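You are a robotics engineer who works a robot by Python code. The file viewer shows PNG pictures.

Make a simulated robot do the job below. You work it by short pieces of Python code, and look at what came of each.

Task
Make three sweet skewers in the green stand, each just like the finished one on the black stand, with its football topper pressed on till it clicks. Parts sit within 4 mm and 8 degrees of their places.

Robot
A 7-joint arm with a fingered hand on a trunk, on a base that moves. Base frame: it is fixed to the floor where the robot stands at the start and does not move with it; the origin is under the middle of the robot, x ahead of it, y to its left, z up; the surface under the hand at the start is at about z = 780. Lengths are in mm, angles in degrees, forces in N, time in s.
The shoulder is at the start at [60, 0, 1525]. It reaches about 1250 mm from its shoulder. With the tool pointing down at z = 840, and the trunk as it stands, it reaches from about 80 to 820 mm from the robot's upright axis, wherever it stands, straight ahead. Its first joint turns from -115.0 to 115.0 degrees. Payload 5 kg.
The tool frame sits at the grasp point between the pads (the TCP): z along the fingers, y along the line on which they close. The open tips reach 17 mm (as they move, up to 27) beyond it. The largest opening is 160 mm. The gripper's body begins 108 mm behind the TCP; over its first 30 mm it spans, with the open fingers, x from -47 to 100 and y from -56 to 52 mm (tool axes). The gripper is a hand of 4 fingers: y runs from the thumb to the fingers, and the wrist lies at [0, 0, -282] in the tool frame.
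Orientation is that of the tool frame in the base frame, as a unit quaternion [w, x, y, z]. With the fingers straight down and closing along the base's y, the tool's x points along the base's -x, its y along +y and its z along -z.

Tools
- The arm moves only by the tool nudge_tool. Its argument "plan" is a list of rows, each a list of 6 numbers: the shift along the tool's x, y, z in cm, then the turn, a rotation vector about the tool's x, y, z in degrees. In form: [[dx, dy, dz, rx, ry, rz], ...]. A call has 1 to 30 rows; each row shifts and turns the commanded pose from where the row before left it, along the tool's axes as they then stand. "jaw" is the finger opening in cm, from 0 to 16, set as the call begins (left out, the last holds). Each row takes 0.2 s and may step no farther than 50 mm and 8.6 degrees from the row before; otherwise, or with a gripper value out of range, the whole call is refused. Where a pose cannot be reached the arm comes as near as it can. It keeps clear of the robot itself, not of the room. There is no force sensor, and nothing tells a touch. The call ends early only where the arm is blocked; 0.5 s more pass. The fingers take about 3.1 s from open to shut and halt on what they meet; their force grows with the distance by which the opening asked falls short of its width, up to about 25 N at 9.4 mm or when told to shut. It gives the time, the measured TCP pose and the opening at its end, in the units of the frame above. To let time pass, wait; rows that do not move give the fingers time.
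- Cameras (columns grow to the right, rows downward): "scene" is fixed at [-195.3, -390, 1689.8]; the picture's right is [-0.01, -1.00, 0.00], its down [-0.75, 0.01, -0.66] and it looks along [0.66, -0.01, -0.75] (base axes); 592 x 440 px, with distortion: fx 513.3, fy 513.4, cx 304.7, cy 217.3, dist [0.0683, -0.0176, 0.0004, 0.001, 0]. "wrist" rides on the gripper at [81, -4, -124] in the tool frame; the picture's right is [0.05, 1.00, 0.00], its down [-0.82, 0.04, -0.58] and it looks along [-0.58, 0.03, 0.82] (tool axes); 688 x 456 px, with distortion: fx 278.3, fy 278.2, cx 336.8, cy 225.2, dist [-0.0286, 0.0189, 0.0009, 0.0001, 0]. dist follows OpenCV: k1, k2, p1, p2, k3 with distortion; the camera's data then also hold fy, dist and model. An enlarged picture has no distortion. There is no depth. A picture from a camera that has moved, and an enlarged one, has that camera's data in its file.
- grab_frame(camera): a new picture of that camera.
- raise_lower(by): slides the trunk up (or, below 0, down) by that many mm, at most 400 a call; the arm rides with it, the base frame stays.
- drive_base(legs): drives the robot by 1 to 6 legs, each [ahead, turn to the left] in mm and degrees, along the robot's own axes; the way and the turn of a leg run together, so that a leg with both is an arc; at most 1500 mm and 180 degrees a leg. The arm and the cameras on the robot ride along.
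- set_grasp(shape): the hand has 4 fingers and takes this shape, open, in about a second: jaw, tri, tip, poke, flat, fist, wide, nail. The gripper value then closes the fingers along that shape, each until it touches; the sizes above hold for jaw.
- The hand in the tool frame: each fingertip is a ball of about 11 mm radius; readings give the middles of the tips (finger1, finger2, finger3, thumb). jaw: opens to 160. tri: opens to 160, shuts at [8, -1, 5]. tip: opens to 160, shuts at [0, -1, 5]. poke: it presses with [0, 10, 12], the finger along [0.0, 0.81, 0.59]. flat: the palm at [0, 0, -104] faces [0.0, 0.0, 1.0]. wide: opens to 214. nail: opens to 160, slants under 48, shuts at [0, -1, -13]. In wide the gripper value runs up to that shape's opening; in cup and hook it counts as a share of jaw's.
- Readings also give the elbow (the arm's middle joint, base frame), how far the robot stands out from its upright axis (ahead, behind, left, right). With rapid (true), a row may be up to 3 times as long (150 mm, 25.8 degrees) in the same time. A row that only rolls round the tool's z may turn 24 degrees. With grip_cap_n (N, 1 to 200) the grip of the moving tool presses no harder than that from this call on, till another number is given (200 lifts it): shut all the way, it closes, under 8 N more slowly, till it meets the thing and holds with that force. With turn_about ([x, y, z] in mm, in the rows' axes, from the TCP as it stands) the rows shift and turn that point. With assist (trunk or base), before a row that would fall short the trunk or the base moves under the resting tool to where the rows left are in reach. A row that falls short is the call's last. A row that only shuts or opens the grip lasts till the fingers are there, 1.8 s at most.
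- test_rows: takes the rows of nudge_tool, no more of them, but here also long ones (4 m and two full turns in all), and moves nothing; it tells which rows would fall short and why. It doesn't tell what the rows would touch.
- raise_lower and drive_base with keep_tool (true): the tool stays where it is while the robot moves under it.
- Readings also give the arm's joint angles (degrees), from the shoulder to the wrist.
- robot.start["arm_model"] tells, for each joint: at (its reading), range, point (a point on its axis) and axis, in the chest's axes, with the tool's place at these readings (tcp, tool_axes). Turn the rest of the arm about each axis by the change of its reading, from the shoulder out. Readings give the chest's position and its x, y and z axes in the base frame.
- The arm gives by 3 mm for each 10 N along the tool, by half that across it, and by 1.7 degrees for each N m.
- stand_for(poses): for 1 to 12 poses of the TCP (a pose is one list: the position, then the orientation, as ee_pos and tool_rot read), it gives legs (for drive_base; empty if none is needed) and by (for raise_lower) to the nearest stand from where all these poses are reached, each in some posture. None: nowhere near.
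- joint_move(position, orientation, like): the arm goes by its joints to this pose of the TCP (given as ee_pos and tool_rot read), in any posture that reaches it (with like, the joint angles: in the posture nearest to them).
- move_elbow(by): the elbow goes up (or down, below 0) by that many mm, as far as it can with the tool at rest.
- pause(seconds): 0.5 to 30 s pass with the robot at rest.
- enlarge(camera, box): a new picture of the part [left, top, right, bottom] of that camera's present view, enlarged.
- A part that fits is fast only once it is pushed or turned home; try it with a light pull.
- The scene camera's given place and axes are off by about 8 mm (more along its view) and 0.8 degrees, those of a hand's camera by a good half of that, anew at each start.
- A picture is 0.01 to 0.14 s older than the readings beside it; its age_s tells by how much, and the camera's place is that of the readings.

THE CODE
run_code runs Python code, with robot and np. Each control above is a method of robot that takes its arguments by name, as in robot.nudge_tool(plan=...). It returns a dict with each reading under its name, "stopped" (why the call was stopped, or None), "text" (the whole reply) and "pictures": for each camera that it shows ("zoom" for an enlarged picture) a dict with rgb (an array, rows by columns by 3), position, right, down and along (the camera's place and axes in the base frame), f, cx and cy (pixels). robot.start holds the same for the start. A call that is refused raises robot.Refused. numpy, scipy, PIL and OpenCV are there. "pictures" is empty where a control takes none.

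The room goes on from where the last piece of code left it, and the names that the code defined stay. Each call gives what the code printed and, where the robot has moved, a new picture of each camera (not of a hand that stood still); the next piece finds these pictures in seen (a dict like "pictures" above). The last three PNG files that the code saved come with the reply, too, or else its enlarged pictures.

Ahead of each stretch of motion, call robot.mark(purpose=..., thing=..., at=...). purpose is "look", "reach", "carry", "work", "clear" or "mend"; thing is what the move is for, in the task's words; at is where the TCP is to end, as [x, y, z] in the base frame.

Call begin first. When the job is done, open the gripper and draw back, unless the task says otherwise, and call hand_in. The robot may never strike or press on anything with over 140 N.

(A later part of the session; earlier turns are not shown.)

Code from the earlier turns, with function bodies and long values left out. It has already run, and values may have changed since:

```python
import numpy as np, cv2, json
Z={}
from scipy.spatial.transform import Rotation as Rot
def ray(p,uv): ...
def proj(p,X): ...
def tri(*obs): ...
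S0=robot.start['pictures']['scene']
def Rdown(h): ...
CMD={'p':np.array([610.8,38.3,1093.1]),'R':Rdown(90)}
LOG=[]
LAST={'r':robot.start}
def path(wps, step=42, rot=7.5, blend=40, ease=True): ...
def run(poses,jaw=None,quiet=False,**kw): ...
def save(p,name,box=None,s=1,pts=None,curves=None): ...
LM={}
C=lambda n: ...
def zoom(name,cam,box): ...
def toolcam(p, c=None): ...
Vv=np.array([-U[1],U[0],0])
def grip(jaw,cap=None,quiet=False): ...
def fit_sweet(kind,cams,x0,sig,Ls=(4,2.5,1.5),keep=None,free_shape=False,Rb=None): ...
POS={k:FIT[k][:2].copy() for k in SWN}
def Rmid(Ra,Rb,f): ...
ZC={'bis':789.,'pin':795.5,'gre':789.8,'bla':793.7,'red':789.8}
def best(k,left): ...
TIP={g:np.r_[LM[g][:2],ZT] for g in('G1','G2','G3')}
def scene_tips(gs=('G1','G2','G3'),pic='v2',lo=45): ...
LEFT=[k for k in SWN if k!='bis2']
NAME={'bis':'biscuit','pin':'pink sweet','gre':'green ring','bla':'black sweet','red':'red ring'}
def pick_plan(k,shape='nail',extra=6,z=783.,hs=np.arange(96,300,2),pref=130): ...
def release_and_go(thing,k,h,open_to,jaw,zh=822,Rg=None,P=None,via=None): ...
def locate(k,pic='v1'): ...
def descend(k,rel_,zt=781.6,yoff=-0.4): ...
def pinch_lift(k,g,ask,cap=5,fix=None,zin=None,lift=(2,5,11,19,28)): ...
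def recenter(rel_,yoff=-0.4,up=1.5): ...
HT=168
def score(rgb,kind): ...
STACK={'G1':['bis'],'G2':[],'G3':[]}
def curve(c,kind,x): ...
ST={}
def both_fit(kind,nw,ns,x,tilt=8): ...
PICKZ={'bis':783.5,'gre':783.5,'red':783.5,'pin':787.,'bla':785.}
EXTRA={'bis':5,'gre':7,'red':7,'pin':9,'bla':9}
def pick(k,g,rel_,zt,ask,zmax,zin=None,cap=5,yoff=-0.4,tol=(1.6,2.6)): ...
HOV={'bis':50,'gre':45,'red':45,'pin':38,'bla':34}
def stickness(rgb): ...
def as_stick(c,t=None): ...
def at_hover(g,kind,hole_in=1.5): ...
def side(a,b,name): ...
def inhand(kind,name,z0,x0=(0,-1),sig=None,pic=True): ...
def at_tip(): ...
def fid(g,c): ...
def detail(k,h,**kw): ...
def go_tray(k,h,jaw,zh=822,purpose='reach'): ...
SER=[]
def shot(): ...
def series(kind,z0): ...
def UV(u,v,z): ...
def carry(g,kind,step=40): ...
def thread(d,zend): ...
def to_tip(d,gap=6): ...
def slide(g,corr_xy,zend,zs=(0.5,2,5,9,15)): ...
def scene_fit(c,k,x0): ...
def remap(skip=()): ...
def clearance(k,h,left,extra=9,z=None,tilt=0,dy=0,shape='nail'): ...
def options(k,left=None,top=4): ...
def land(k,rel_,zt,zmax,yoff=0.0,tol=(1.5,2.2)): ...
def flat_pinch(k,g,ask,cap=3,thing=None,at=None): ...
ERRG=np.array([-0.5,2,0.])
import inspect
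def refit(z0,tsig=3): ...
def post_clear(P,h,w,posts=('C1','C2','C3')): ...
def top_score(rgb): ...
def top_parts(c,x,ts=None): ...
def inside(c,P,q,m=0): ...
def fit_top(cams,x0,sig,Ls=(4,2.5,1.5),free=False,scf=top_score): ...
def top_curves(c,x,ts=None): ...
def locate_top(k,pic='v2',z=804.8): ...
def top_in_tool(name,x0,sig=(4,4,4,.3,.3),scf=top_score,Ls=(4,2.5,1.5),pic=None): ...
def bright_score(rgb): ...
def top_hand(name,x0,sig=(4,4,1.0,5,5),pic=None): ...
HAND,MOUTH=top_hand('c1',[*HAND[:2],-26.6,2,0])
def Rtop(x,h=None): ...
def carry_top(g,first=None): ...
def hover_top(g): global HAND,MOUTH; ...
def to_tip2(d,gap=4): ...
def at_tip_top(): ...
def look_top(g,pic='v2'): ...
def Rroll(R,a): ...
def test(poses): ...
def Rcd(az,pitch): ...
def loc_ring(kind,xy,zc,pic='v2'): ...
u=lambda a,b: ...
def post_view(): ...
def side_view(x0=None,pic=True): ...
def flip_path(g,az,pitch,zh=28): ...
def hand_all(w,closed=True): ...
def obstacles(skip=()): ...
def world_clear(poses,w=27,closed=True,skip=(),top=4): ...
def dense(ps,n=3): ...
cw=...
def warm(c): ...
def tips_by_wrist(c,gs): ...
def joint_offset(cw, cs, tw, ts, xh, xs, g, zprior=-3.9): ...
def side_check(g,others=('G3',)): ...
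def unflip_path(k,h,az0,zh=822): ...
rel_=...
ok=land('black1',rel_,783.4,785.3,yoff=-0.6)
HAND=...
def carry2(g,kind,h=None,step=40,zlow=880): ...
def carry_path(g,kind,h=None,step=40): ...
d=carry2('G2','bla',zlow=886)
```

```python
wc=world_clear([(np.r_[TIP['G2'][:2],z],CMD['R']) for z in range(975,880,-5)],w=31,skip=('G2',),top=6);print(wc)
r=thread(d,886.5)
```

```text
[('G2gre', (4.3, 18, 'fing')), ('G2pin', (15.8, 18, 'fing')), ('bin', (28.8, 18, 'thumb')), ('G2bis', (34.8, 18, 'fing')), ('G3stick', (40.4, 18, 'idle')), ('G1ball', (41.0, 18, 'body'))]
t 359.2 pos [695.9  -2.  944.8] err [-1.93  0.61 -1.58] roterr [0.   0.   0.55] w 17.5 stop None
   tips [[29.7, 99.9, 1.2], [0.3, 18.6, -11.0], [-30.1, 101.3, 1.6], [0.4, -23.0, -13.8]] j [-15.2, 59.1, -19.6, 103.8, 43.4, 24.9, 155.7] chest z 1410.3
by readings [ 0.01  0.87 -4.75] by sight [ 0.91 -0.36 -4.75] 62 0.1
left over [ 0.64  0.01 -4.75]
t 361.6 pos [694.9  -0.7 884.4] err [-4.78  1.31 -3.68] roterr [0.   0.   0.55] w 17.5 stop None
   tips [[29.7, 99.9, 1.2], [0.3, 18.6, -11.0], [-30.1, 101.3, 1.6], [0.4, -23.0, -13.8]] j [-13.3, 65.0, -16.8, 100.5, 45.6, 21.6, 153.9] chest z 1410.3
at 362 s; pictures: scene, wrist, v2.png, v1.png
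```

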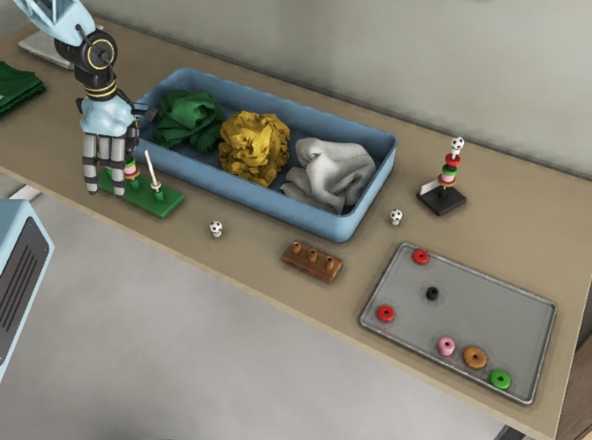

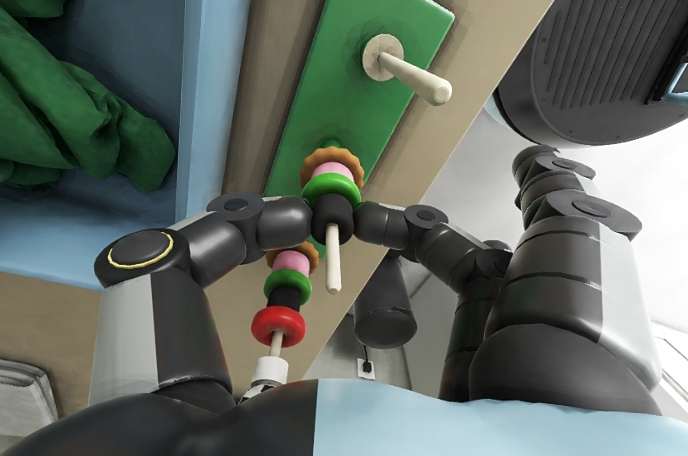

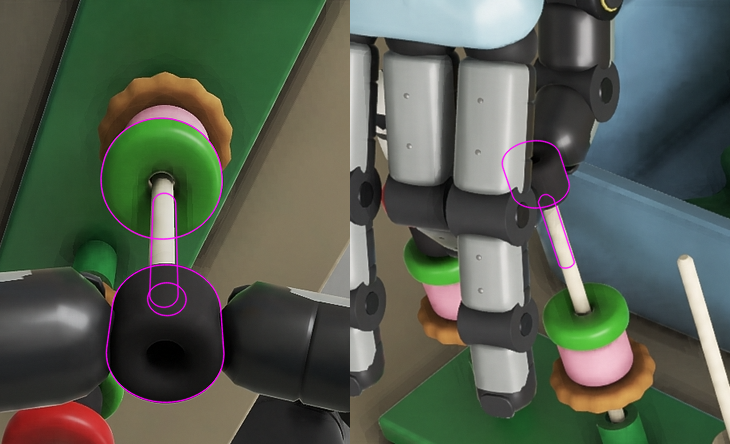

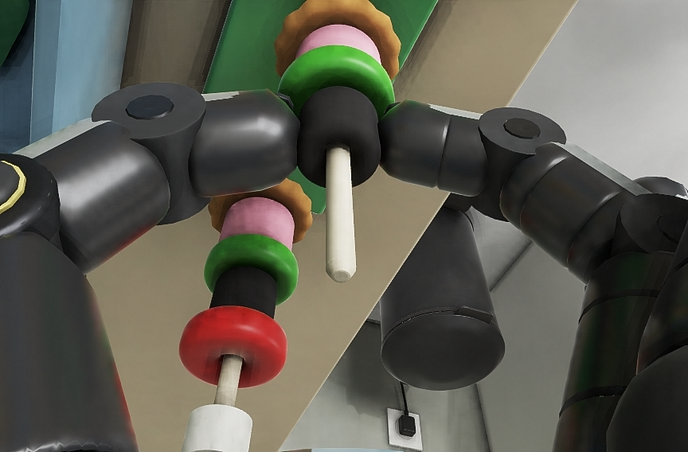

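```python
STACK['G2'].append('bla')
cs_=C('ss');print(cs_.keys())
pw=SER[-1][1] if False else None
Tp,TR=cw['tp'],cw['tR']
r_=[l for l in LOG if abs(l[0]['t']-328.9)<0.3][0][0];tp=np.array(r_['ee_pos']);q=r_['tool_rot'];tR=Rot.from_quat([q[1],q[2],q[3],q[0]]).as_matrix();print(tp,r_['gripper_width'])
def on_x(c,uv,xp):
    o,v=ray(c,uv);o=tR.T@(o-tp);v=tR.T@v;return o+v*(xp-o[0])/v[0]
u=lambda a,b:((a+.5)/1.4-.5,(b+.5)/1.4-.5)
for xp in (10,13): print(xp,'thumb hinge',on_x(cs_,u(230,107),xp),'edge',[on_x(cs_,u(*p),xp) for p in((302,120),(280,75),(240,59),(166,90))],'finger hinge',on_x(cs_,u(482,518),xp),[on_x(cs_,u(*p),xp) for p in((543,530),(419,520))])
tcw=toolcam(Z['sw'])
ctool=dict(cs_);ctool.update(position=tR.T@(cs_['position']-tp),right=tR.T@cs_['right'],down=tR.T@cs_['down'],along=tR.T@cs_['along'])
full=toolcam(seen['wrist'])
print('thumb hinge',tri((ctool,u(230,107)),(full,(223,204))),'finger hinge',tri((ctool,u(482,518)),(full,(433,217))))
```

```text
dict_keys(['f', 'cx', 'cy', 'rgb', 'position', 'right', 'down', 'along'])
[ 494.8 -394.4  832.6] 26.3
10 thumb hinge [ 10.   -53.85 -19.21] edge [array([ 10.  , -47.07,  -8.41]), array([ 10.  , -58.37,  -7.35]), array([ 10.  , -64.15, -12.45]), array([ 10.  , -61.1 , -28.23])] finger hinge [ 10.    46.16 -19.64] [array([ 10.  ,  51.83, -11.08]), array([ 10.  ,  43.14, -29.87])]
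13 thumb hinge [ 13.   -51.25 -20.85] edge [array([ 13. , -44.5, -10.1]), array([ 13.  , -55.75,  -9.03]), array([ 13.  , -61.52, -14.11]), array([ 13.  , -58.47, -29.83])] finger hinge [ 13.    48.37 -21.28] [array([ 13.  ,  54.02, -12.75]), array([ 13.  ,  45.36, -31.47])]
thumb hinge (array([ 12.98, -51.48, -20.76]), [0.16, 0.16]) finger hinge (array([ 10.41,  46.41, -19.81]), [0.06, 0.06])
at 362 s; pictures: none, as the robot has not moved
```

```python
def hand_spheres(w,shape='nail'):
    S=[]
    def chain(pts):
        for a,b in zip(pts[:-1],pts[1:]):
            for t in np.linspace(0,1,8): S.append(np.array(a)*(1-t)+np.array(b)*t)
    chain([(0,w/2+10.7,-11.6,11),(0,w/2+35,-19.8,10.8),(0,w/2+53,-56,13)]);chain([(0,-w/2-13.4,-13.8,13),(0,-w/2-35.7,-21,12.8),(0,-w/2-60,-53,16)])
    n=len(S)
    for x in (-30,30): chain([(x,124,-14,11),(x,108,-35,12),(x,80,-65,13)])
    return np.array(S),n
src=inspect.getsource(clearance).replace("for i in (0,12):","for i in (0,16):");exec(src)
PICKZ.update(gre=785,red=785,bis=783.5,pin=784.5);EXTRA.update(gre=5,red=5)
remap()
for k in LEFT: options(k,top=5)
for h in range(216,252,4): print(h,np.round(clearance('red1',h,LEFT,extra=5,z=785),1),end=' ')
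print()
for h in list(range(96,130,6))+list(range(164,204,6)): print(h,np.round(clearance('red2',h,LEFT,extra=5,z=785),1),end=' ')
```

```text
bis3 [-0.29 -2.3 ]; pink3 [-0.58 -2.35]; black2 [-0.09 -2.11]; red1 [-0.   -1.69]; red2 [ 0.34 -2.03]; green3 [-0.56 -2.53]; 
tray turned 0.04 moved [-0.2  -2.17] resid 0.6
bis3 ['96:-0.2/2.0', '278:-1.4/0.1', '194:-3.0/17.7', '112:-4.4/27.6', '294:-4.9/-1.6']
pink3 ['210:0.0/-1.5', '96:-2.4/10.0', '276:-2.5/28.0', '226:-3.6/0.2', '194:-4.1/25.6']
black2 ['250:35.1/36.5', '234:34.6/18.9', '266:37.8/7.7', '294:26.9/6.2', '106:31.1/-1.4']
red1 ['258:-0.6/0.3', '224:-0.8/13.5', '242:-1.2/4.0', '208:-5.0/9.0', '274:-5.4/13.4']
red2 ['190:0.7/20.7', '108:0.6/51.0', '288:0.2/2.5', '124:-1.6/38.9', '174:-1.7/40.0']
green3 ['250:-0.4/40.8', '266:-5.1/27.6', '234:-5.5/43.2', '206:-5.9/45.6', '94:-5.9/16.1']
216 [-3.2 18.5] 220 [-1.9 21.9] 224 [-0.8 13.5] 228 [-1.   5.5] 232 [-1.1 -1.1] 236 [-1.2 -3.4] 240 [-1.2  0.7] 244 [-1.2  7.6] 248 [-1.1 15.3] 
96 [-1.8 41.6] 102 [-0.8 47.7] 108 [ 0.6 51. ] 114 [-0.2 45.1] 120 [-1.1 37.5] 126 [-1.8 40.7] 164 [-2.5 47.9] 170 [-2.  43.5] 176 [-1.5 38.1] 182 [-0.7 31.5] 188 [ 0.3 23.6] 194 [-0.3 14.7] 200 [-1.6  4.6]
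at 362 s; pictures: 626_zoom.png
```

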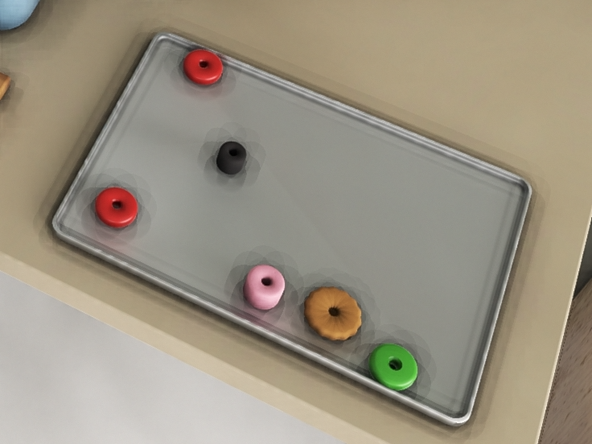

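```python
ZC['red']=790.05;ZC['gre']=790.05
r=release_and_go('black sweet','red2',189,31,38)
rel_,ne,md=locate('red2')
uv=proj(C(S0),np.r_[LM['G2'][:2],890]);zoom('st','scene',[uv[0]-65,uv[1]-55,uv[0]+65,uv[1]+50]);save(Z['st'],'v2')
```

```text
t 368.2 pos [ 344.4 -561.7  822.3] err [2.05 0.31 1.8 ] roterr [ 0.01 -0.16  0.49] w 35.5 stop None
   tips [[30.0, 123.8, -15.1], [0.2, 28.8, -10.8], [-30.7, 125.2, -15.0], [-0.3, -32.3, -13.6]] j [59.7, 69.6, -4.5, 97.4, 18.8, 13.6, 91.0] chest z 1408.2
red2 seen at [ 342.63 -565.27] vs map [-0.52 -0.26] in tool [ 3.13  2.43 32.16] [90] 0.05
at 368 s; pictures: scene, wrist, v1.png, v2.png
```

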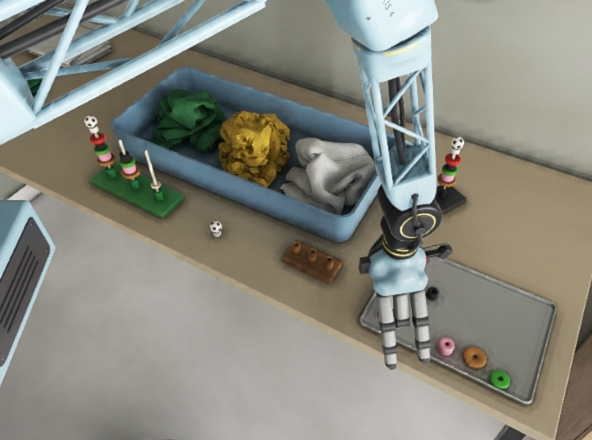

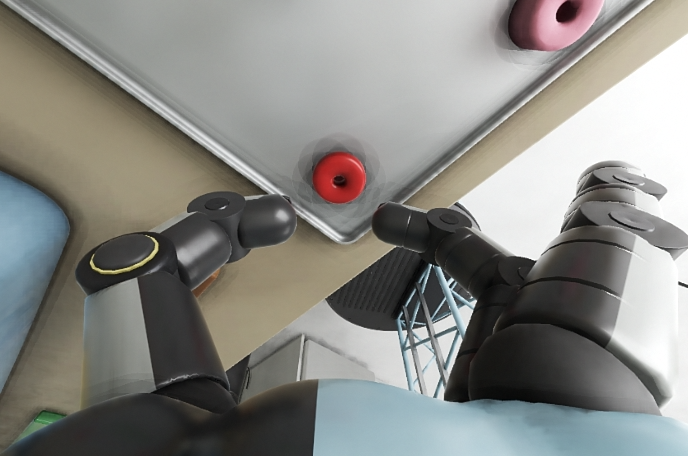

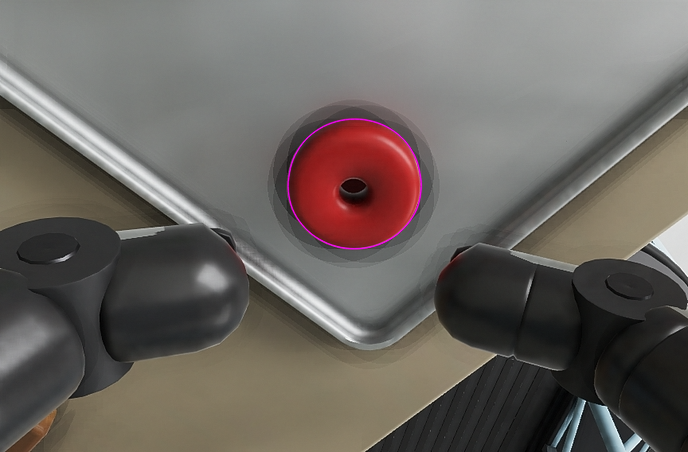

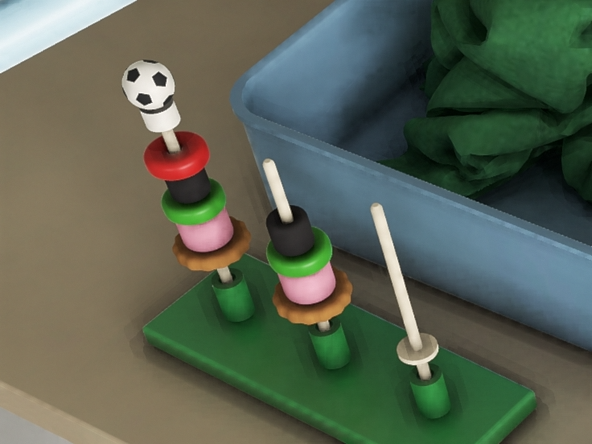

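```python
r=descend('red2',rel_,785.0,-0.9)
ra,rb=loc_ring('red',POS['red2'],790.05)
```

```text
t 369.7 pos [ 339.7 -567.5  782.7] err [ 0.15 -1.88 -0.5 ] roterr [-0.07 -0.09  0.49] w 36.3 stop None
   tips [[30.0, 123.8, -15.1], [-0.1, 29.0, -11.5], [-30.7, 125.2, -15.0], [0.7, -31.0, -14.2]] j [60.4, 74.0, -4.2, 93.9, 19.2, 12.7, 90.3] chest z 1408.2
by height [-0.23 -2.35 -7.3 ] [90] 0.11 | by size [-0.94 -2.28 -6.23] 0.07
at 370 s; pictures: scene, wrist, v2.png
```

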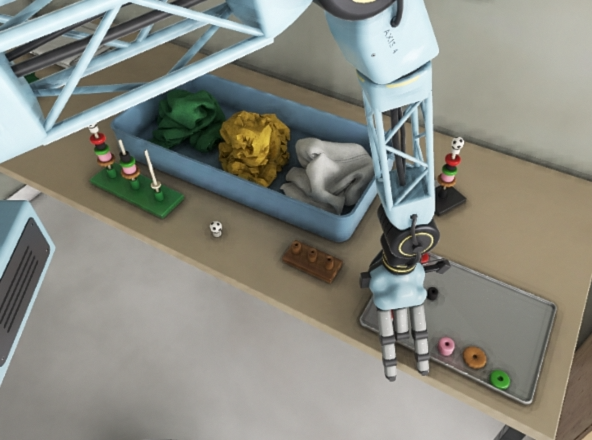

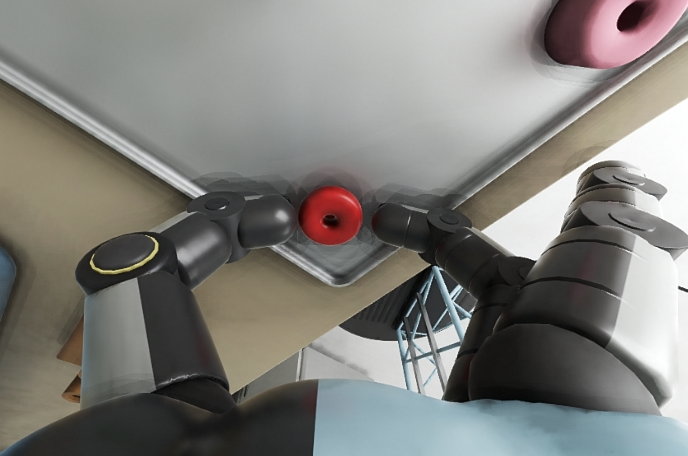

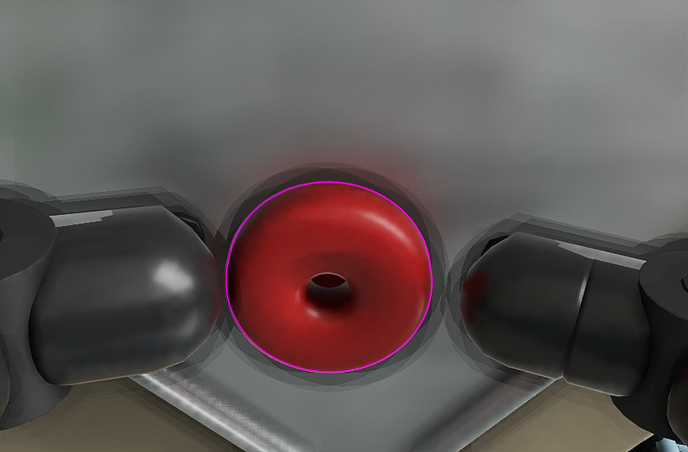

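```python
R=CMD['R'];P=CMD['p']+R@np.array([-0.5,-1.0,0])+[0,0,3.0]
r=run([(P,R)]*3);ra,rb=loc_ring('red',POS['red2'],790.05)
def ring_pinch(kind,g,x0):
    R=CMD['R'];P=CMD['p'].copy();SER.clear();shot();grip(21,3,quiet=True);shot()
    robot.mark(purpose='carry',thing=NAME[kind],at=[*LM[g][:2].tolist(),908 if kind=='red' else 880])
    run([(P+[0,0,z],R) for z in (0,0,0.6,2,5,9,13,17,17)],quiet=True);shot()
    series(kind,-3);return fit_sweet(kind,[toolcam(SER[-1][1])],[0,-1.5,-2.3,0,0],(4,4,0.8,6,4),Ls=(5,2.5,1.5))[0]
```

```text
t 370.5 pos [ 340.9 -565.2  784.5] err [ 0.44 -0.23 -1.7 ] roterr [-0.07 -0.09  0.41] w 37.4 stop None
   tips [[30.0, 123.8, -15.1], [-0.1, 29.0, -11.5], [-30.7, 125.2, -15.0], [0.7, -31.0, -14.2]] j [60.2, 73.7, -4.2, 94.3, 19.3, 12.6, 90.3] chest z 1408.2
by height [ 1.18 -1.13 -5.3 ] [90] 0.13 | by size [ 0.39 -1.07 -4.05] 0.08
at 371 s; pictures: scene, wrist, v2.png
```

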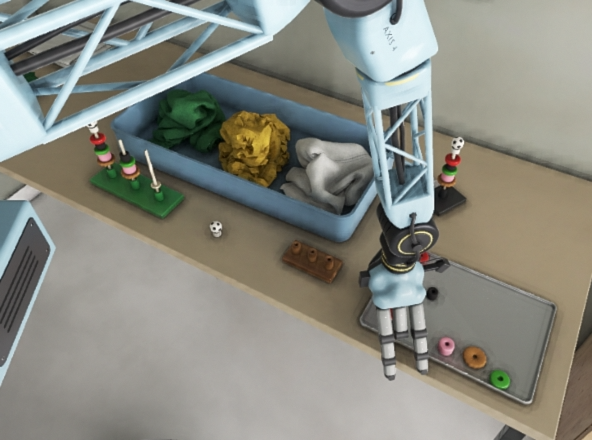

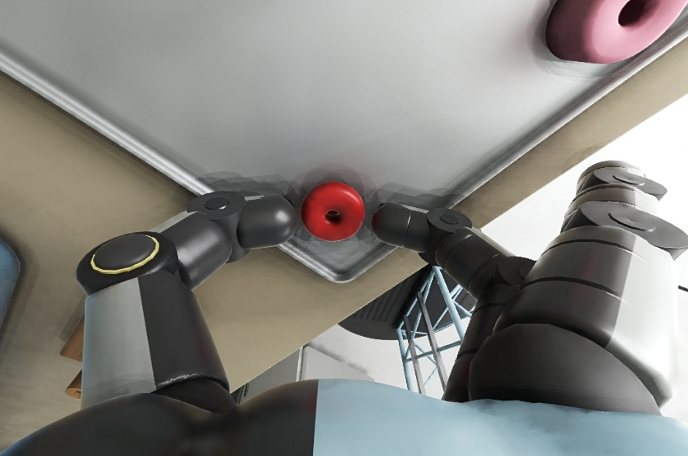

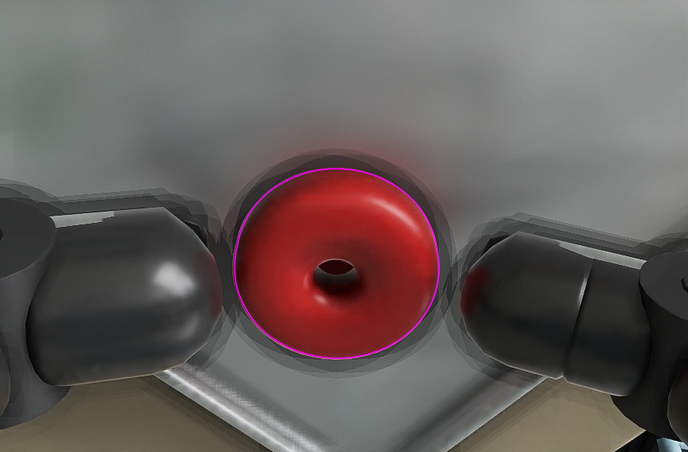

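```python
R=CMD['R'];P=CMD['p'].copy();SER.clear();shot();grip(21,3,quiet=True);shot()
robot.mark(purpose='carry',thing='red ring',at=[*LM['G2'][:2].tolist(),908])
run([(P+[0,0,z],R) for z in (0.4,1,2,4,8,13,17,17)],quiet=True);shot()
series('red',-3);HAND=fit_sweet('red',[toolcam(SER[-1][1])],[0,-1.5,-2.3,0,0],(4,4,0.8,6,4),Ls=(5,2.5,1.5))[0];print(HAND)
```

```text
370.5 z 784.5 w 37.4 [[30.0, 123.8, -15.1], [-0.1, 29.0, -11.5], [-30.7, 125.2, -15.0], [0.7, -31.0, -14.2]] fit [-0.13 -0.98 -3.26  1.8  -1.6 ] | z fixed [-0.29 -0.95] [90]
371.8 z 785.1 w 27.3 [[30.3, 112.6, -6.0], [0.1, 23.4, -12.4], [-29.8, 114.6, -6.8], [-0.3, -27.6, -13.8]] fit [-1.67 -1.12 -1.1   0.46 -5.05] | z fixed [-0.55 -1.26] [83]
373.6 z 803.0 w 23.9 [[29.8, 110.8, -4.1], [0.2, 21.5, -12.3], [-29.1, 110.5, -4.1], [0.5, -26.2, -12.5]] fit [-0.42 -1.19  2.85  0.72 -0.25] | z fixed [ 2.95 -1.38] [83]
[-0.39 -1.19  2.81  0.69 -0.18]
at 374 s; pictures: scene, wrist, v1.png
```

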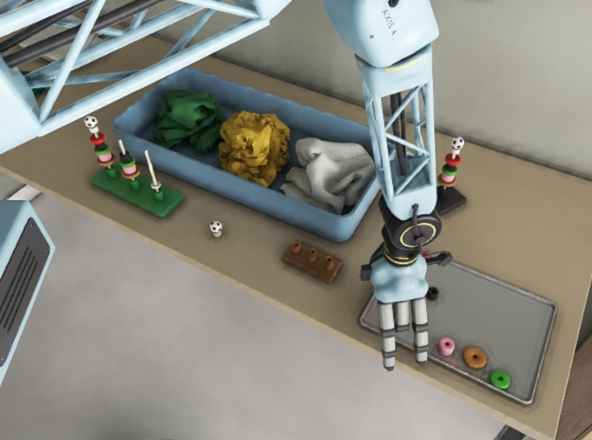

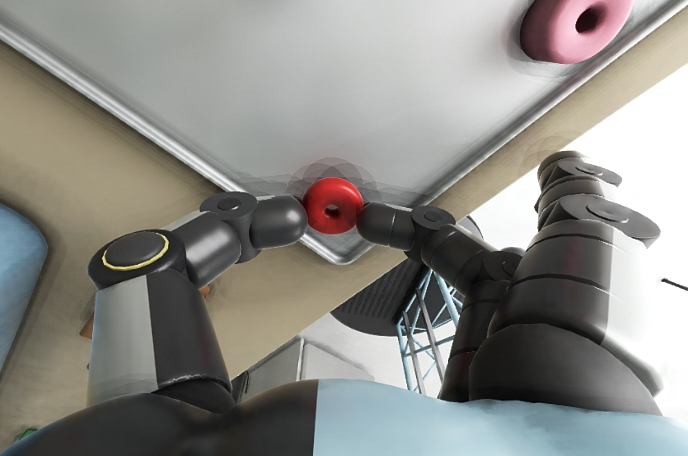

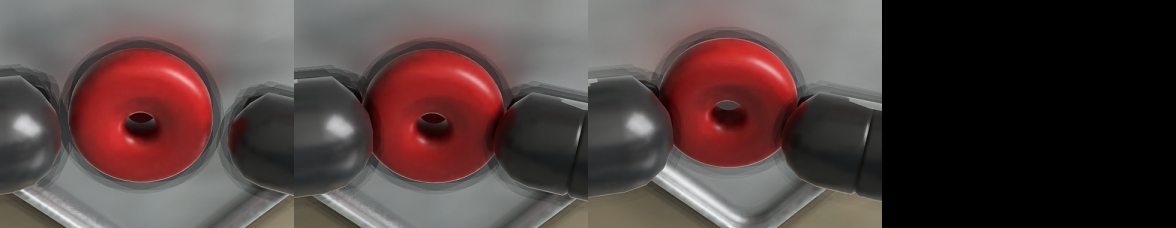

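```python
R=CMD['R'];P=CMD['p'].copy();z0=LAST['r']['ee_pos'][2];D=z0-786.3
robot.mark(purpose='mend',thing='red ring',at=[342,-565,787])
SER.clear();shot()
run([(P-[0,0,D*f],R) for f in (0.3,0.55,0.72,0.86,0.96,1,1,1)]);shot()
series('red',-3)
```

```text
t 375.3 pos [ 342.  -566.3  786.8] err [ 1.54 -1.33  0.3 ] roterr [-0.07 -0.09  0.49] w 24.7 stop None
   tips [[29.8, 110.8, -4.1], [0.0, 22.0, -12.3], [-29.1, 110.5, -4.1], [0.5, -25.8, -14.0]] j [60.1, 73.5, -4.3, 94.2, 19.7, 12.9, 90.0] chest z 1408.2
373.6 z 803.0 w 23.9 [[29.8, 110.8, -4.1], [0.2, 21.5, -12.3], [-29.1, 110.5, -4.1], [0.5, -26.2, -12.5]] fit [-0.48 -1.18  2.97  0.74 -0.42] | z fixed [ 2.94 -1.34] [83]
375.3 z 786.8 w 24.7 [[29.8, 110.8, -4.1], [0.0, 22.0, -12.3], [-29.1, 110.5, -4.1], [0.5, -25.8, -14.0]] fit [-0.96 -0.88  1.31  2.92 -5.32] | z fixed [ 1.55 -1.22] [80]
at 375 s; pictures: scene, wrist, v1.png
```

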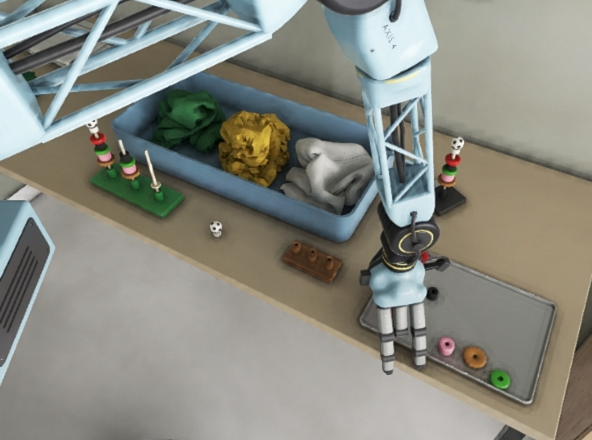

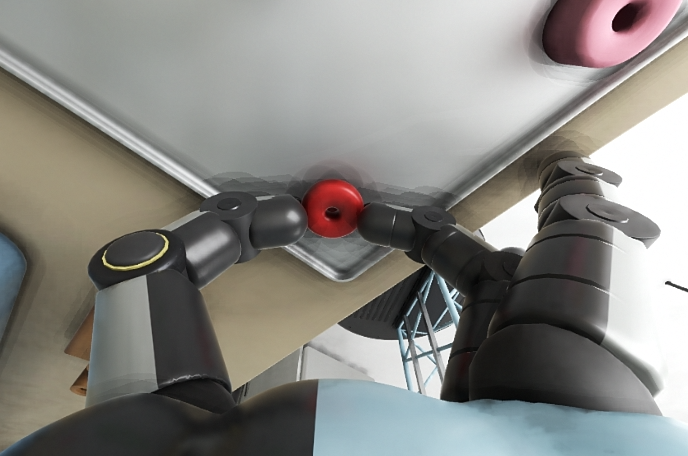

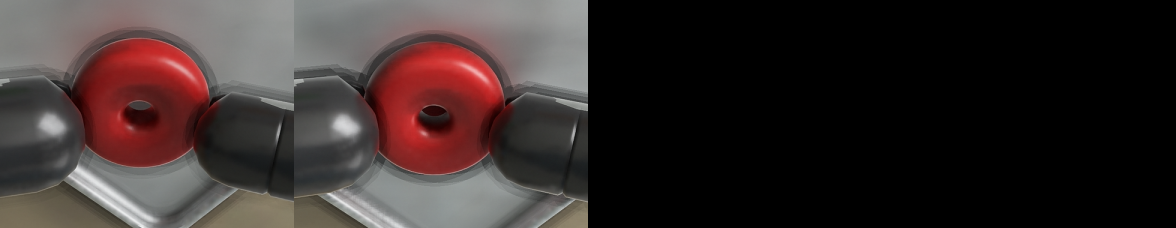

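```python
R=CMD['R'];P=CMD['p'].copy()
robot.mark(purpose='carry',thing='red ring',at=[*LM['G2'][:2].tolist(),908])
SER.clear();shot()
run([(P+[0,0,z],R) for z in (1,3,6,11,17,21,21)]);shot()
series('red',-3)
HAND=fit_sweet('red',[toolcam(SER[-1][1])],[0,-1.5,-1,0,0],(4,4,0.3,6,4),Ls=(5,2.5,1.5))[0];print(HAND)
zoom('a','wrist',[285,165,385,240]);save(Z['a'],'v2',s=1.3)
```

```text
t 376.8 pos [ 340.8 -567.4  806.7] err [ 0.34 -2.43 -0.8 ] roterr [-0.07 -0.09  0.41] w 24.0 stop None
   tips [[29.8, 110.8, -4.1], [0.0, 22.0, -12.3], [-29.1, 110.5, -4.1], [0.1, -25.0, -13.4]] j [60.0, 71.5, -4.6, 95.7, 19.8, 13.4, 89.8] chest z 1408.2
375.3 z 786.8 w 24.7 [[29.8, 110.8, -4.1], [0.0, 22.0, -12.3], [-29.1, 110.5, -4.1], [0.5, -25.8, -14.0]] fit [-1.03 -0.84  1.43  3.07 -5.57] | z fixed [ 1.55 -1.23] [81]
376.8 z 806.7 w 24.0 [[29.8, 110.8, -4.1], [0.0, 22.0, -12.3], [-29.1, 110.5, -4.1], [0.1, -25.0, -13.4]] fit [ 0.01 -1.16  0.42  2.2  -2.45] | z fixed [ 1.97 -1.34] [78]
[ 0.67 -1.22 -0.74  1.85 -0.46]
at 377 s; pictures: scene, wrist, v1.png, v2.png
```

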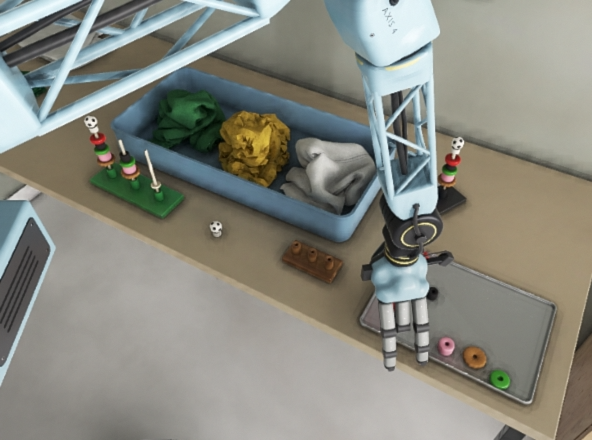

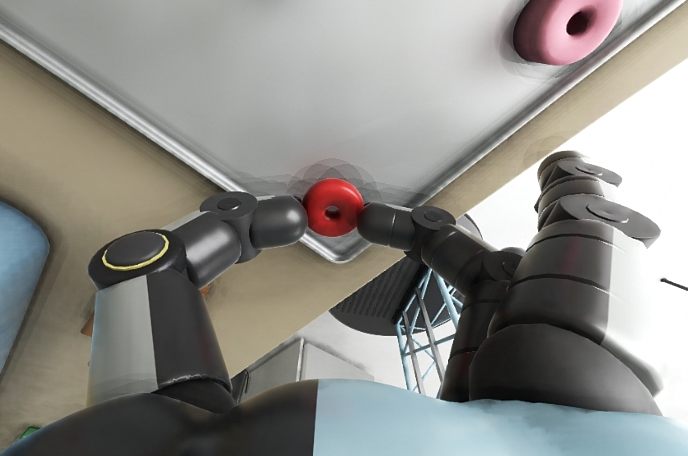

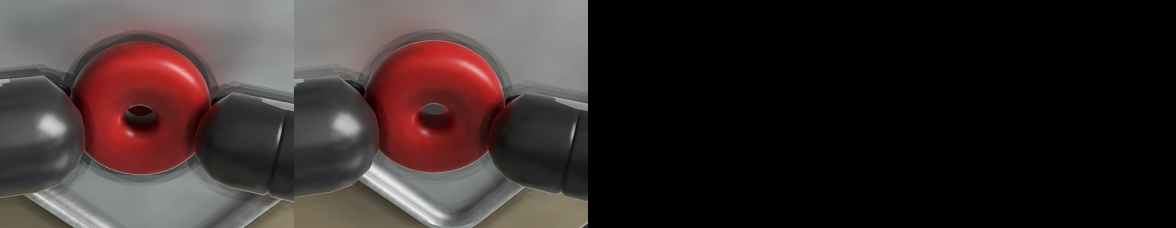

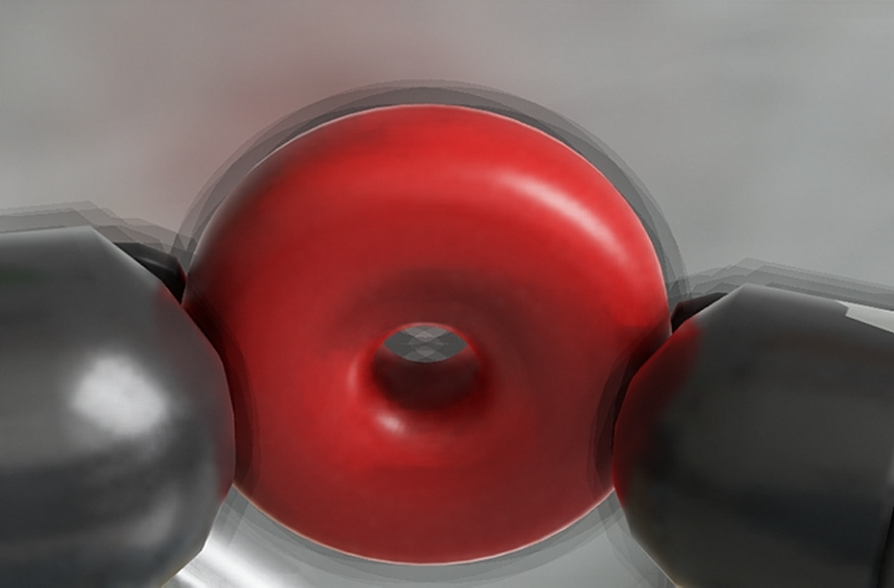

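```python
LEFT.remove('red2')
d=carry2('G2','red',step=36,zlow=909);print(d,ST['agree'])
```

```text
22 every row is in reach [('table', (26.1, 0, 'idle')), ('bin', (27.8, 15, 'thumb')), ('G3stick', (48.1, 57, 'fing'))]
t 381.7 pos [691.6  -0.3 986.3] err [-4.99  2.71 -2.3 ] roterr [ 0.07 -0.09  0.72] w 24.0 stop None
   tips [[29.8, 110.8, -4.1], [0.0, 22.0, -12.3], [-29.1, 110.5, -4.1], [-0.1, -26.2, -14.2]] j [-17.6, 55.2, -22.6, 106.1, 43.3, 27.5, 155.6] chest z 1409.8
tip by scene [695.98  -1.06] [134] 0.08
tip by wrist [696.01  -0.82] minus scene [0.03 0.24] [115] 0.1
in hand [ 0.75 -0.87 -0.37  1.9  -1.79] [83] 0.06
hole [692.4   -1.29 982.09] fid bla [697.62   0.02 894.2    0.    -0.  ] 31 0.05
[  3.61   0.47 -38.49] 0.24136569198812585
at 382 s; pictures: scene, wrist, v3.png
```

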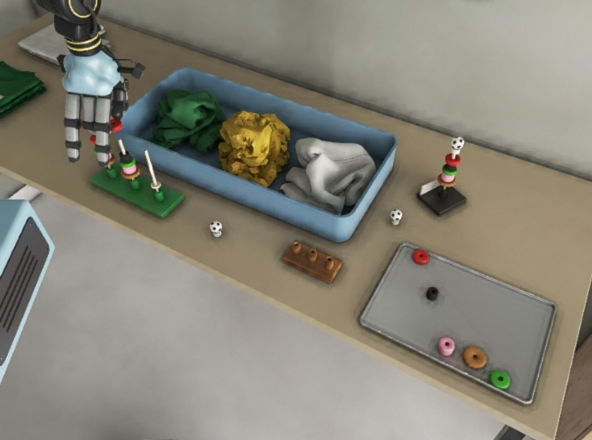

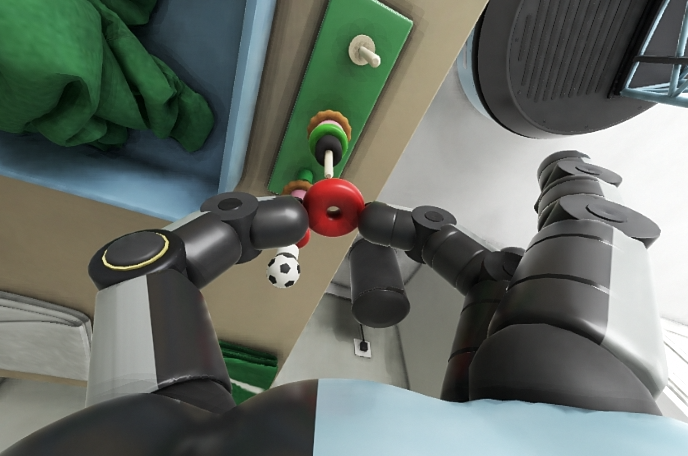

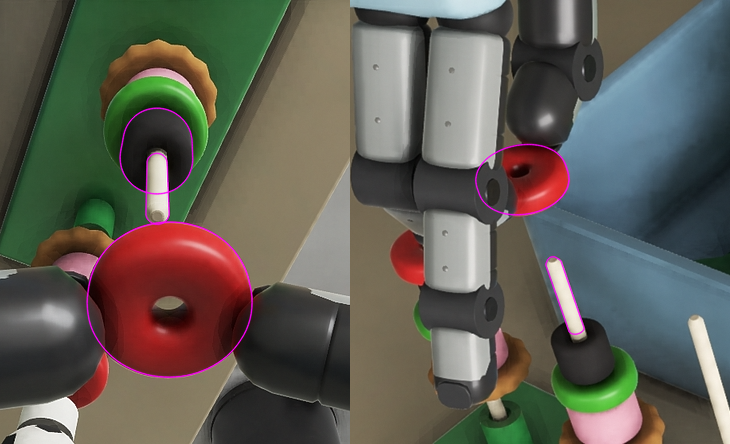

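```python
r=thread(d,911)
```

```text
t 383.2 pos [692.7   2.2 954.6] err [-4.87  3.85  0.09] roterr [ 0.07 -0.09  0.8 ] w 23.4 stop None
   tips [[29.8, 110.8, -4.1], [0.0, 22.0, -12.3], [-29.1, 110.5, -4.1], [0.0, -26.2, -13.4]] j [-16.2, 58.3, -20.6, 104.4, 44.5, 25.5, 154.8] chest z 1409.5
by readings [ 2.17 -2.16 -6.65] by sight [-2.89 -4.71 -6.65] 48 0.29
left over [ 2.17 -2.16 -6.65]
t 385.3 pos [697.8  -1.4 908.2] err [-3.06  2.3  -2.71] roterr [ 0.07 -0.09  0.72] w 23.4 stop None
   tips [[29.8, 110.8, -4.1], [0.0, 22.0, -12.3], [-29.1, 110.5, -4.1], [0.0, -26.2, -13.4]] j [-14.4, 62.8, -18.6, 101.6, 46.1, 23.4, 153.4] chest z 1409.5
at 385 s; pictures: scene, wrist, v2.png, v1.png
```

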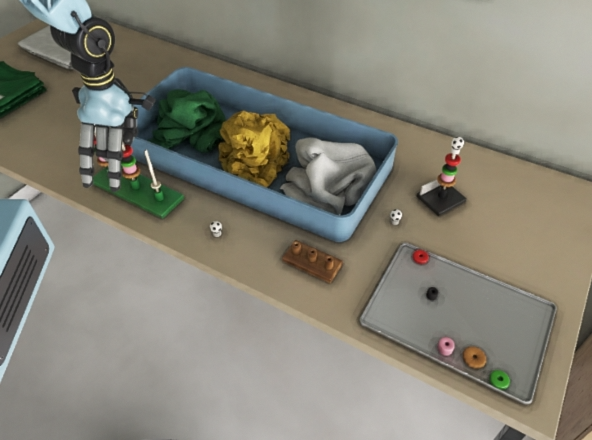

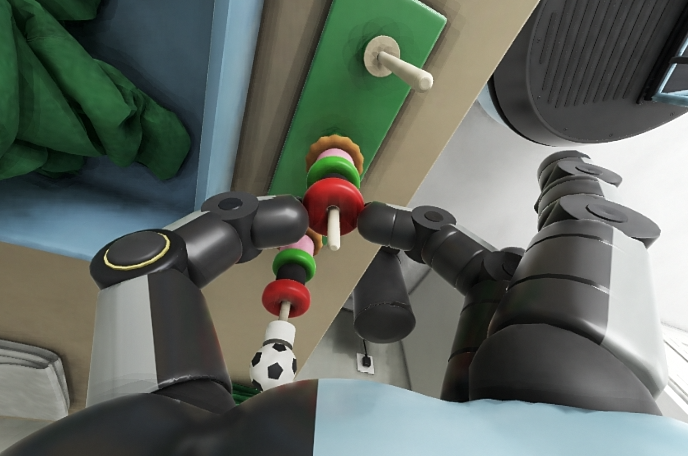

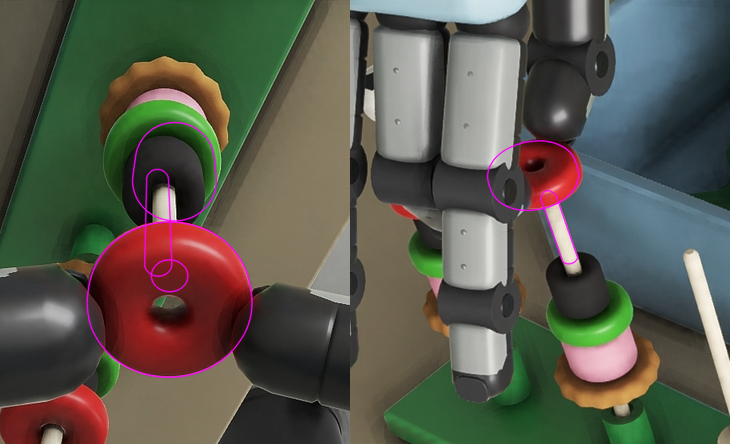

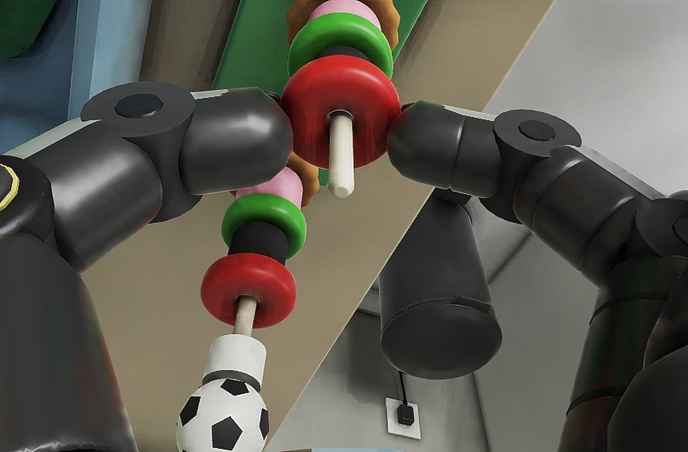

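```python
STACK['G2'].append('red')
def hand_all(w,closed=True):
    S,n=hand_spheres(w,'nail');S=[s for s in S[:n]];lab=['fing']*(n//2)+['thumb']*(n-n//2)
    def chain(pts,l):
        for a,b in zip(pts[:-1],pts[1:]):
            for t in np.linspace(0,1,6): S.append(np.array(a,float)*(1-t)+np.array(b)*t);lab.append(l)
    for x in(-30,30): chain([(x,110.5,-4,11),(x,98,-27,12),(x,74,-60,13),(x,40,-105,14)] if closed else [(x,123,-14,11),(x,108,-35,12),(x,80,-65,13),(x,40,-105,14)],'idle')
    chain([(0,w/2+53,-56,13),(0,40,-105,14)],'fing');chain([(0,-w/2-60,-53,16),(0,-62,-95,18),(0,-30,-130,24)],'thumb')
    chain([(0,0,-150,55),(0,0,-200,45),(0,0,-282,52)],'body');chain([(40,-4,-160,10),(85,-4,-128,21)],'cam')
    return np.array(S),np.array(lab)
TOPS=['B3']
for h in (190,198,206,214): print(h,world_clear([(np.r_[LM['B1'][:2],z],Rdown(h)) for z in (840,810,779)],w=38,closed=False,top=3))
p0=CMD['p'].copy();R0=CMD['R'];R1=Rdown(204);H=np.r_[LM['B1'][:2],839]-[-1.5,0.5,-1]
robot.mark(purpose='clear',thing='red ring',at=[698,0,980])
grip(38,quiet=True)
ps=path([(np.r_[p0[:2],985],R0),(np.r_[(LM['G3']-Vv*80)[:2],978],Rmid(R0,R1,.5)),(H+[0,0,55],R1),(H,R1)],step=44,rot=8,blend=40)
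wc=world_clear(dense(ps)[6:],w=38,closed=False,top=4);print(len(ps),wc)
robot.mark(purpose='reach',thing='football topper',at=[*LM['B1'][:2].tolist(),780])
r=run(ps+[ps[-1]]*2)
zoom('loc','wrist',[255,105,415,255]);c=C('loc');x,ts,ne,md=fit_top([c],[*LM['B1'],0,0],[6,6,.01,.01,.01],Ls=(6,3,1.5));rel_=c['tR'].T@(x[:3]-c['tp']);print(x,rel_,ne,md)
save(c,'v1',curves=top_curves(c,x));xt=top_in_tool('loc',[*rel_,0,0])
```

```text
190 [('table', (-0.4, 2, 'fing')), ('bin', (7.1, 2, 'thumb')), ('G3col', (104.9, 2, 'thumb'))]
198 [('table', (-0.4, 2, 'fing')), ('bin', (15.0, 2, 'thumb')), ('G3col', (94.9, 2, 'thumb'))]
206 [('table', (-0.4, 2, 'fing')), ('bin', (16.8, 2, 'cam')), ('C1', (84.1, 2, 'idle'))]
214 [('table', (-0.4, 2, 'fing')), ('bin', (16.1, 2, 'cam')), ('C1', (68.4, 2, 'idle'))]
11 [('bin', (26.7, 26, 'thumb')), ('G2stick', (42.1, 0, 'thumb')), ('G3stick', (43.7, 4, 'fing')), ('table', (60.6, 26, 'fing'))]
t 389.9 pos [ 560.5 -207.7  840.6] err [-1.7   0.61  0.6 ] roterr [-0.19  0.12  0.34] w 37.8 stop None
   tips [[29.7, 124.5, -14.7], [0.2, 29.6, -12.0], [-30.0, 125.4, -14.9], [-0.1, -32.3, -13.9]] j [20.3, 65.3, -2.3, 111.3, 27.8, 3.9, 106.5] chest z 1409.5
[ 560.55 -207.74  804.84    0.      0.  ] [-0.16 -0.09 35.76] [(66, 24)] 0.03162376270164466
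topper in tool [-0.36 -0.09 36.14 -0.06 -0.05] [(67, 24)] 0.03
at 390 s; pictures: scene, wrist, v1.png
```

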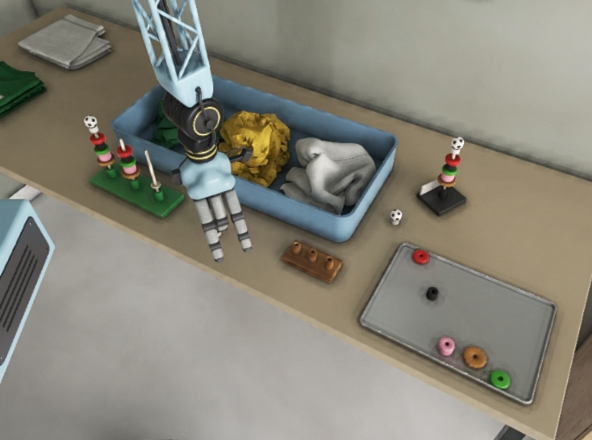

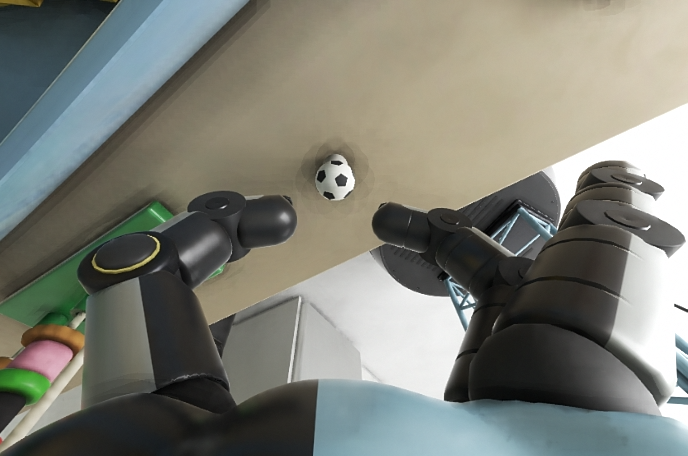

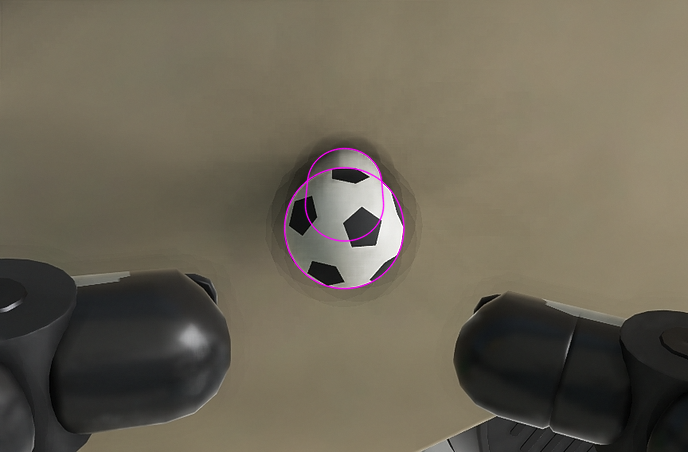

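```python
def top_descend(k,rel_,xt):
    R=CMD['R'];p0=CMD['p'].copy();m=0.5*(rel_+xt[:3]);d=R@np.array([m[0],m[1]+1.4,0]);d[2]=-(m[2]+25.9)
    r=run([(p0+d*[min(1,f*3),min(1,f*3),f],R) for f in (0.12,0.34,0.58,0.78,0.92,0.98,1,1)])
    rel_,ne,md=locate_top(k);x=top_in_tool('loc',[*rel_,0,0])
    if abs(x[0])>1.3 or abs(x[1]+1.4)>1.6 or x[2]>-25.2:
        P=CMD['p']+R@np.array([x[0],x[1]+1.4,0])-[0,0,max(0,x[2]+26)]
        r=run([(P,R)]*3);rel_,ne,md=locate_top(k);x=top_in_tool('loc',[*rel_,0,0])
    return x
def top_pinch(g,x):
    global HAND,MOUTH
    grip(8,5);R=CMD['R'];P=CMD['p'].copy()
    robot.mark(purpose='carry',thing='football topper',at=[*LM[g][:2].tolist(),945])
    run([(P+[0,0,z],R) for z in (2,5,11,19,29,38,43)])
    zoom('c1','wrist',[275,150,395,290]);HAND,MOUTH=top_hand('c1',[x[0],-2,-26,3,0],pic='v1')
x=top_descend('B1',rel_,xt)
if abs(x[0])<1.6 and abs(x[1]+1.4)<2 and x[2]<-24.8: top_pinch('G2',x)
```

```text
t 391.6 pos [ 558.2 -208.3  779.2] err [-2.69  0.3   1.05] roterr [-0.35  0.09  0.34] w 38.0 stop None
   tips [[29.7, 124.5, -14.7], [0.2, 29.6, -12.0], [-30.0, 125.4, -14.9], [0.2, -31.5, -14.0]] j [21.7, 72.3, -0.8, 106.7, 28.3, 1.1, 105.4] chest z 1409.6
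B1 seen at [ 560.4 -209. ] vs map [-0.3  -1.19] in tool [  1.8   -1.36 -25.79] [(67, 30)] 0.06
topper in tool [  1.81  -1.38 -25.86   0.    -0.01] [(67, 31)] 0.03
t 392.4 pos [ 559.6 -209.1  778.5] err [-2.01  1.16  0.49] roterr [-0.32 -0.07  0.34] w 38.0 stop None
   tips [[29.7, 124.5, -14.7], [-0.3, 28.7, -12.2], [-30.0, 125.4, -14.9], [0.1, -32.3, -13.9]] j [21.7, 72.4, -0.9, 106.5, 28.3, 1.3, 105.3] chest z 1409.5
B1 seen at [ 560.42 -208.34] vs map [-0.28 -0.54] in tool [ -0.16  -1.12 -26.25] [(67, 33)] 0.03
topper in tool [ -0.46  -1.12 -25.9   -0.02   0.02] [(67, 30)] 0.03
t 393.1 pos [ 559.9 -208.1  779.7] err [-1.71  2.16  1.69] roterr [-0.32 -0.07  0.34] w 21.0 stop None
   tips [[29.7, 124.5, -14.7], [0.1, 18.4, -12.4], [-30.0, 125.4, -14.9], [-0.1, -20.8, -14.5]] j [21.8, 72.4, -0.8, 106.4, 28.3, 1.3, 105.3] chest z 1409.5
t 395.0 pos [ 560.6 -209.8  819.8] err [-1.01  0.46 -1.21] roterr [-0.35  0.09  0.34] w 12.5 stop None
   tips [[30.1, 99.9, 1.9], [-0.4, 13.4, -12.5], [-30.3, 101.3, 2.0], [0.1, -21.7, -15.6]] j [20.9, 67.6, -1.9, 109.7, 28.9, 3.0, 105.1] chest z 1409.5
topper in tool [ -2.34  -1.33 -26.26   5.83   1.96] mouth [-1.49 -3.85 -1.6 ] [(44, 31), (30, 19)] 0.06
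at 395 s; pictures: scene, wrist, v2.png, v1.png
```

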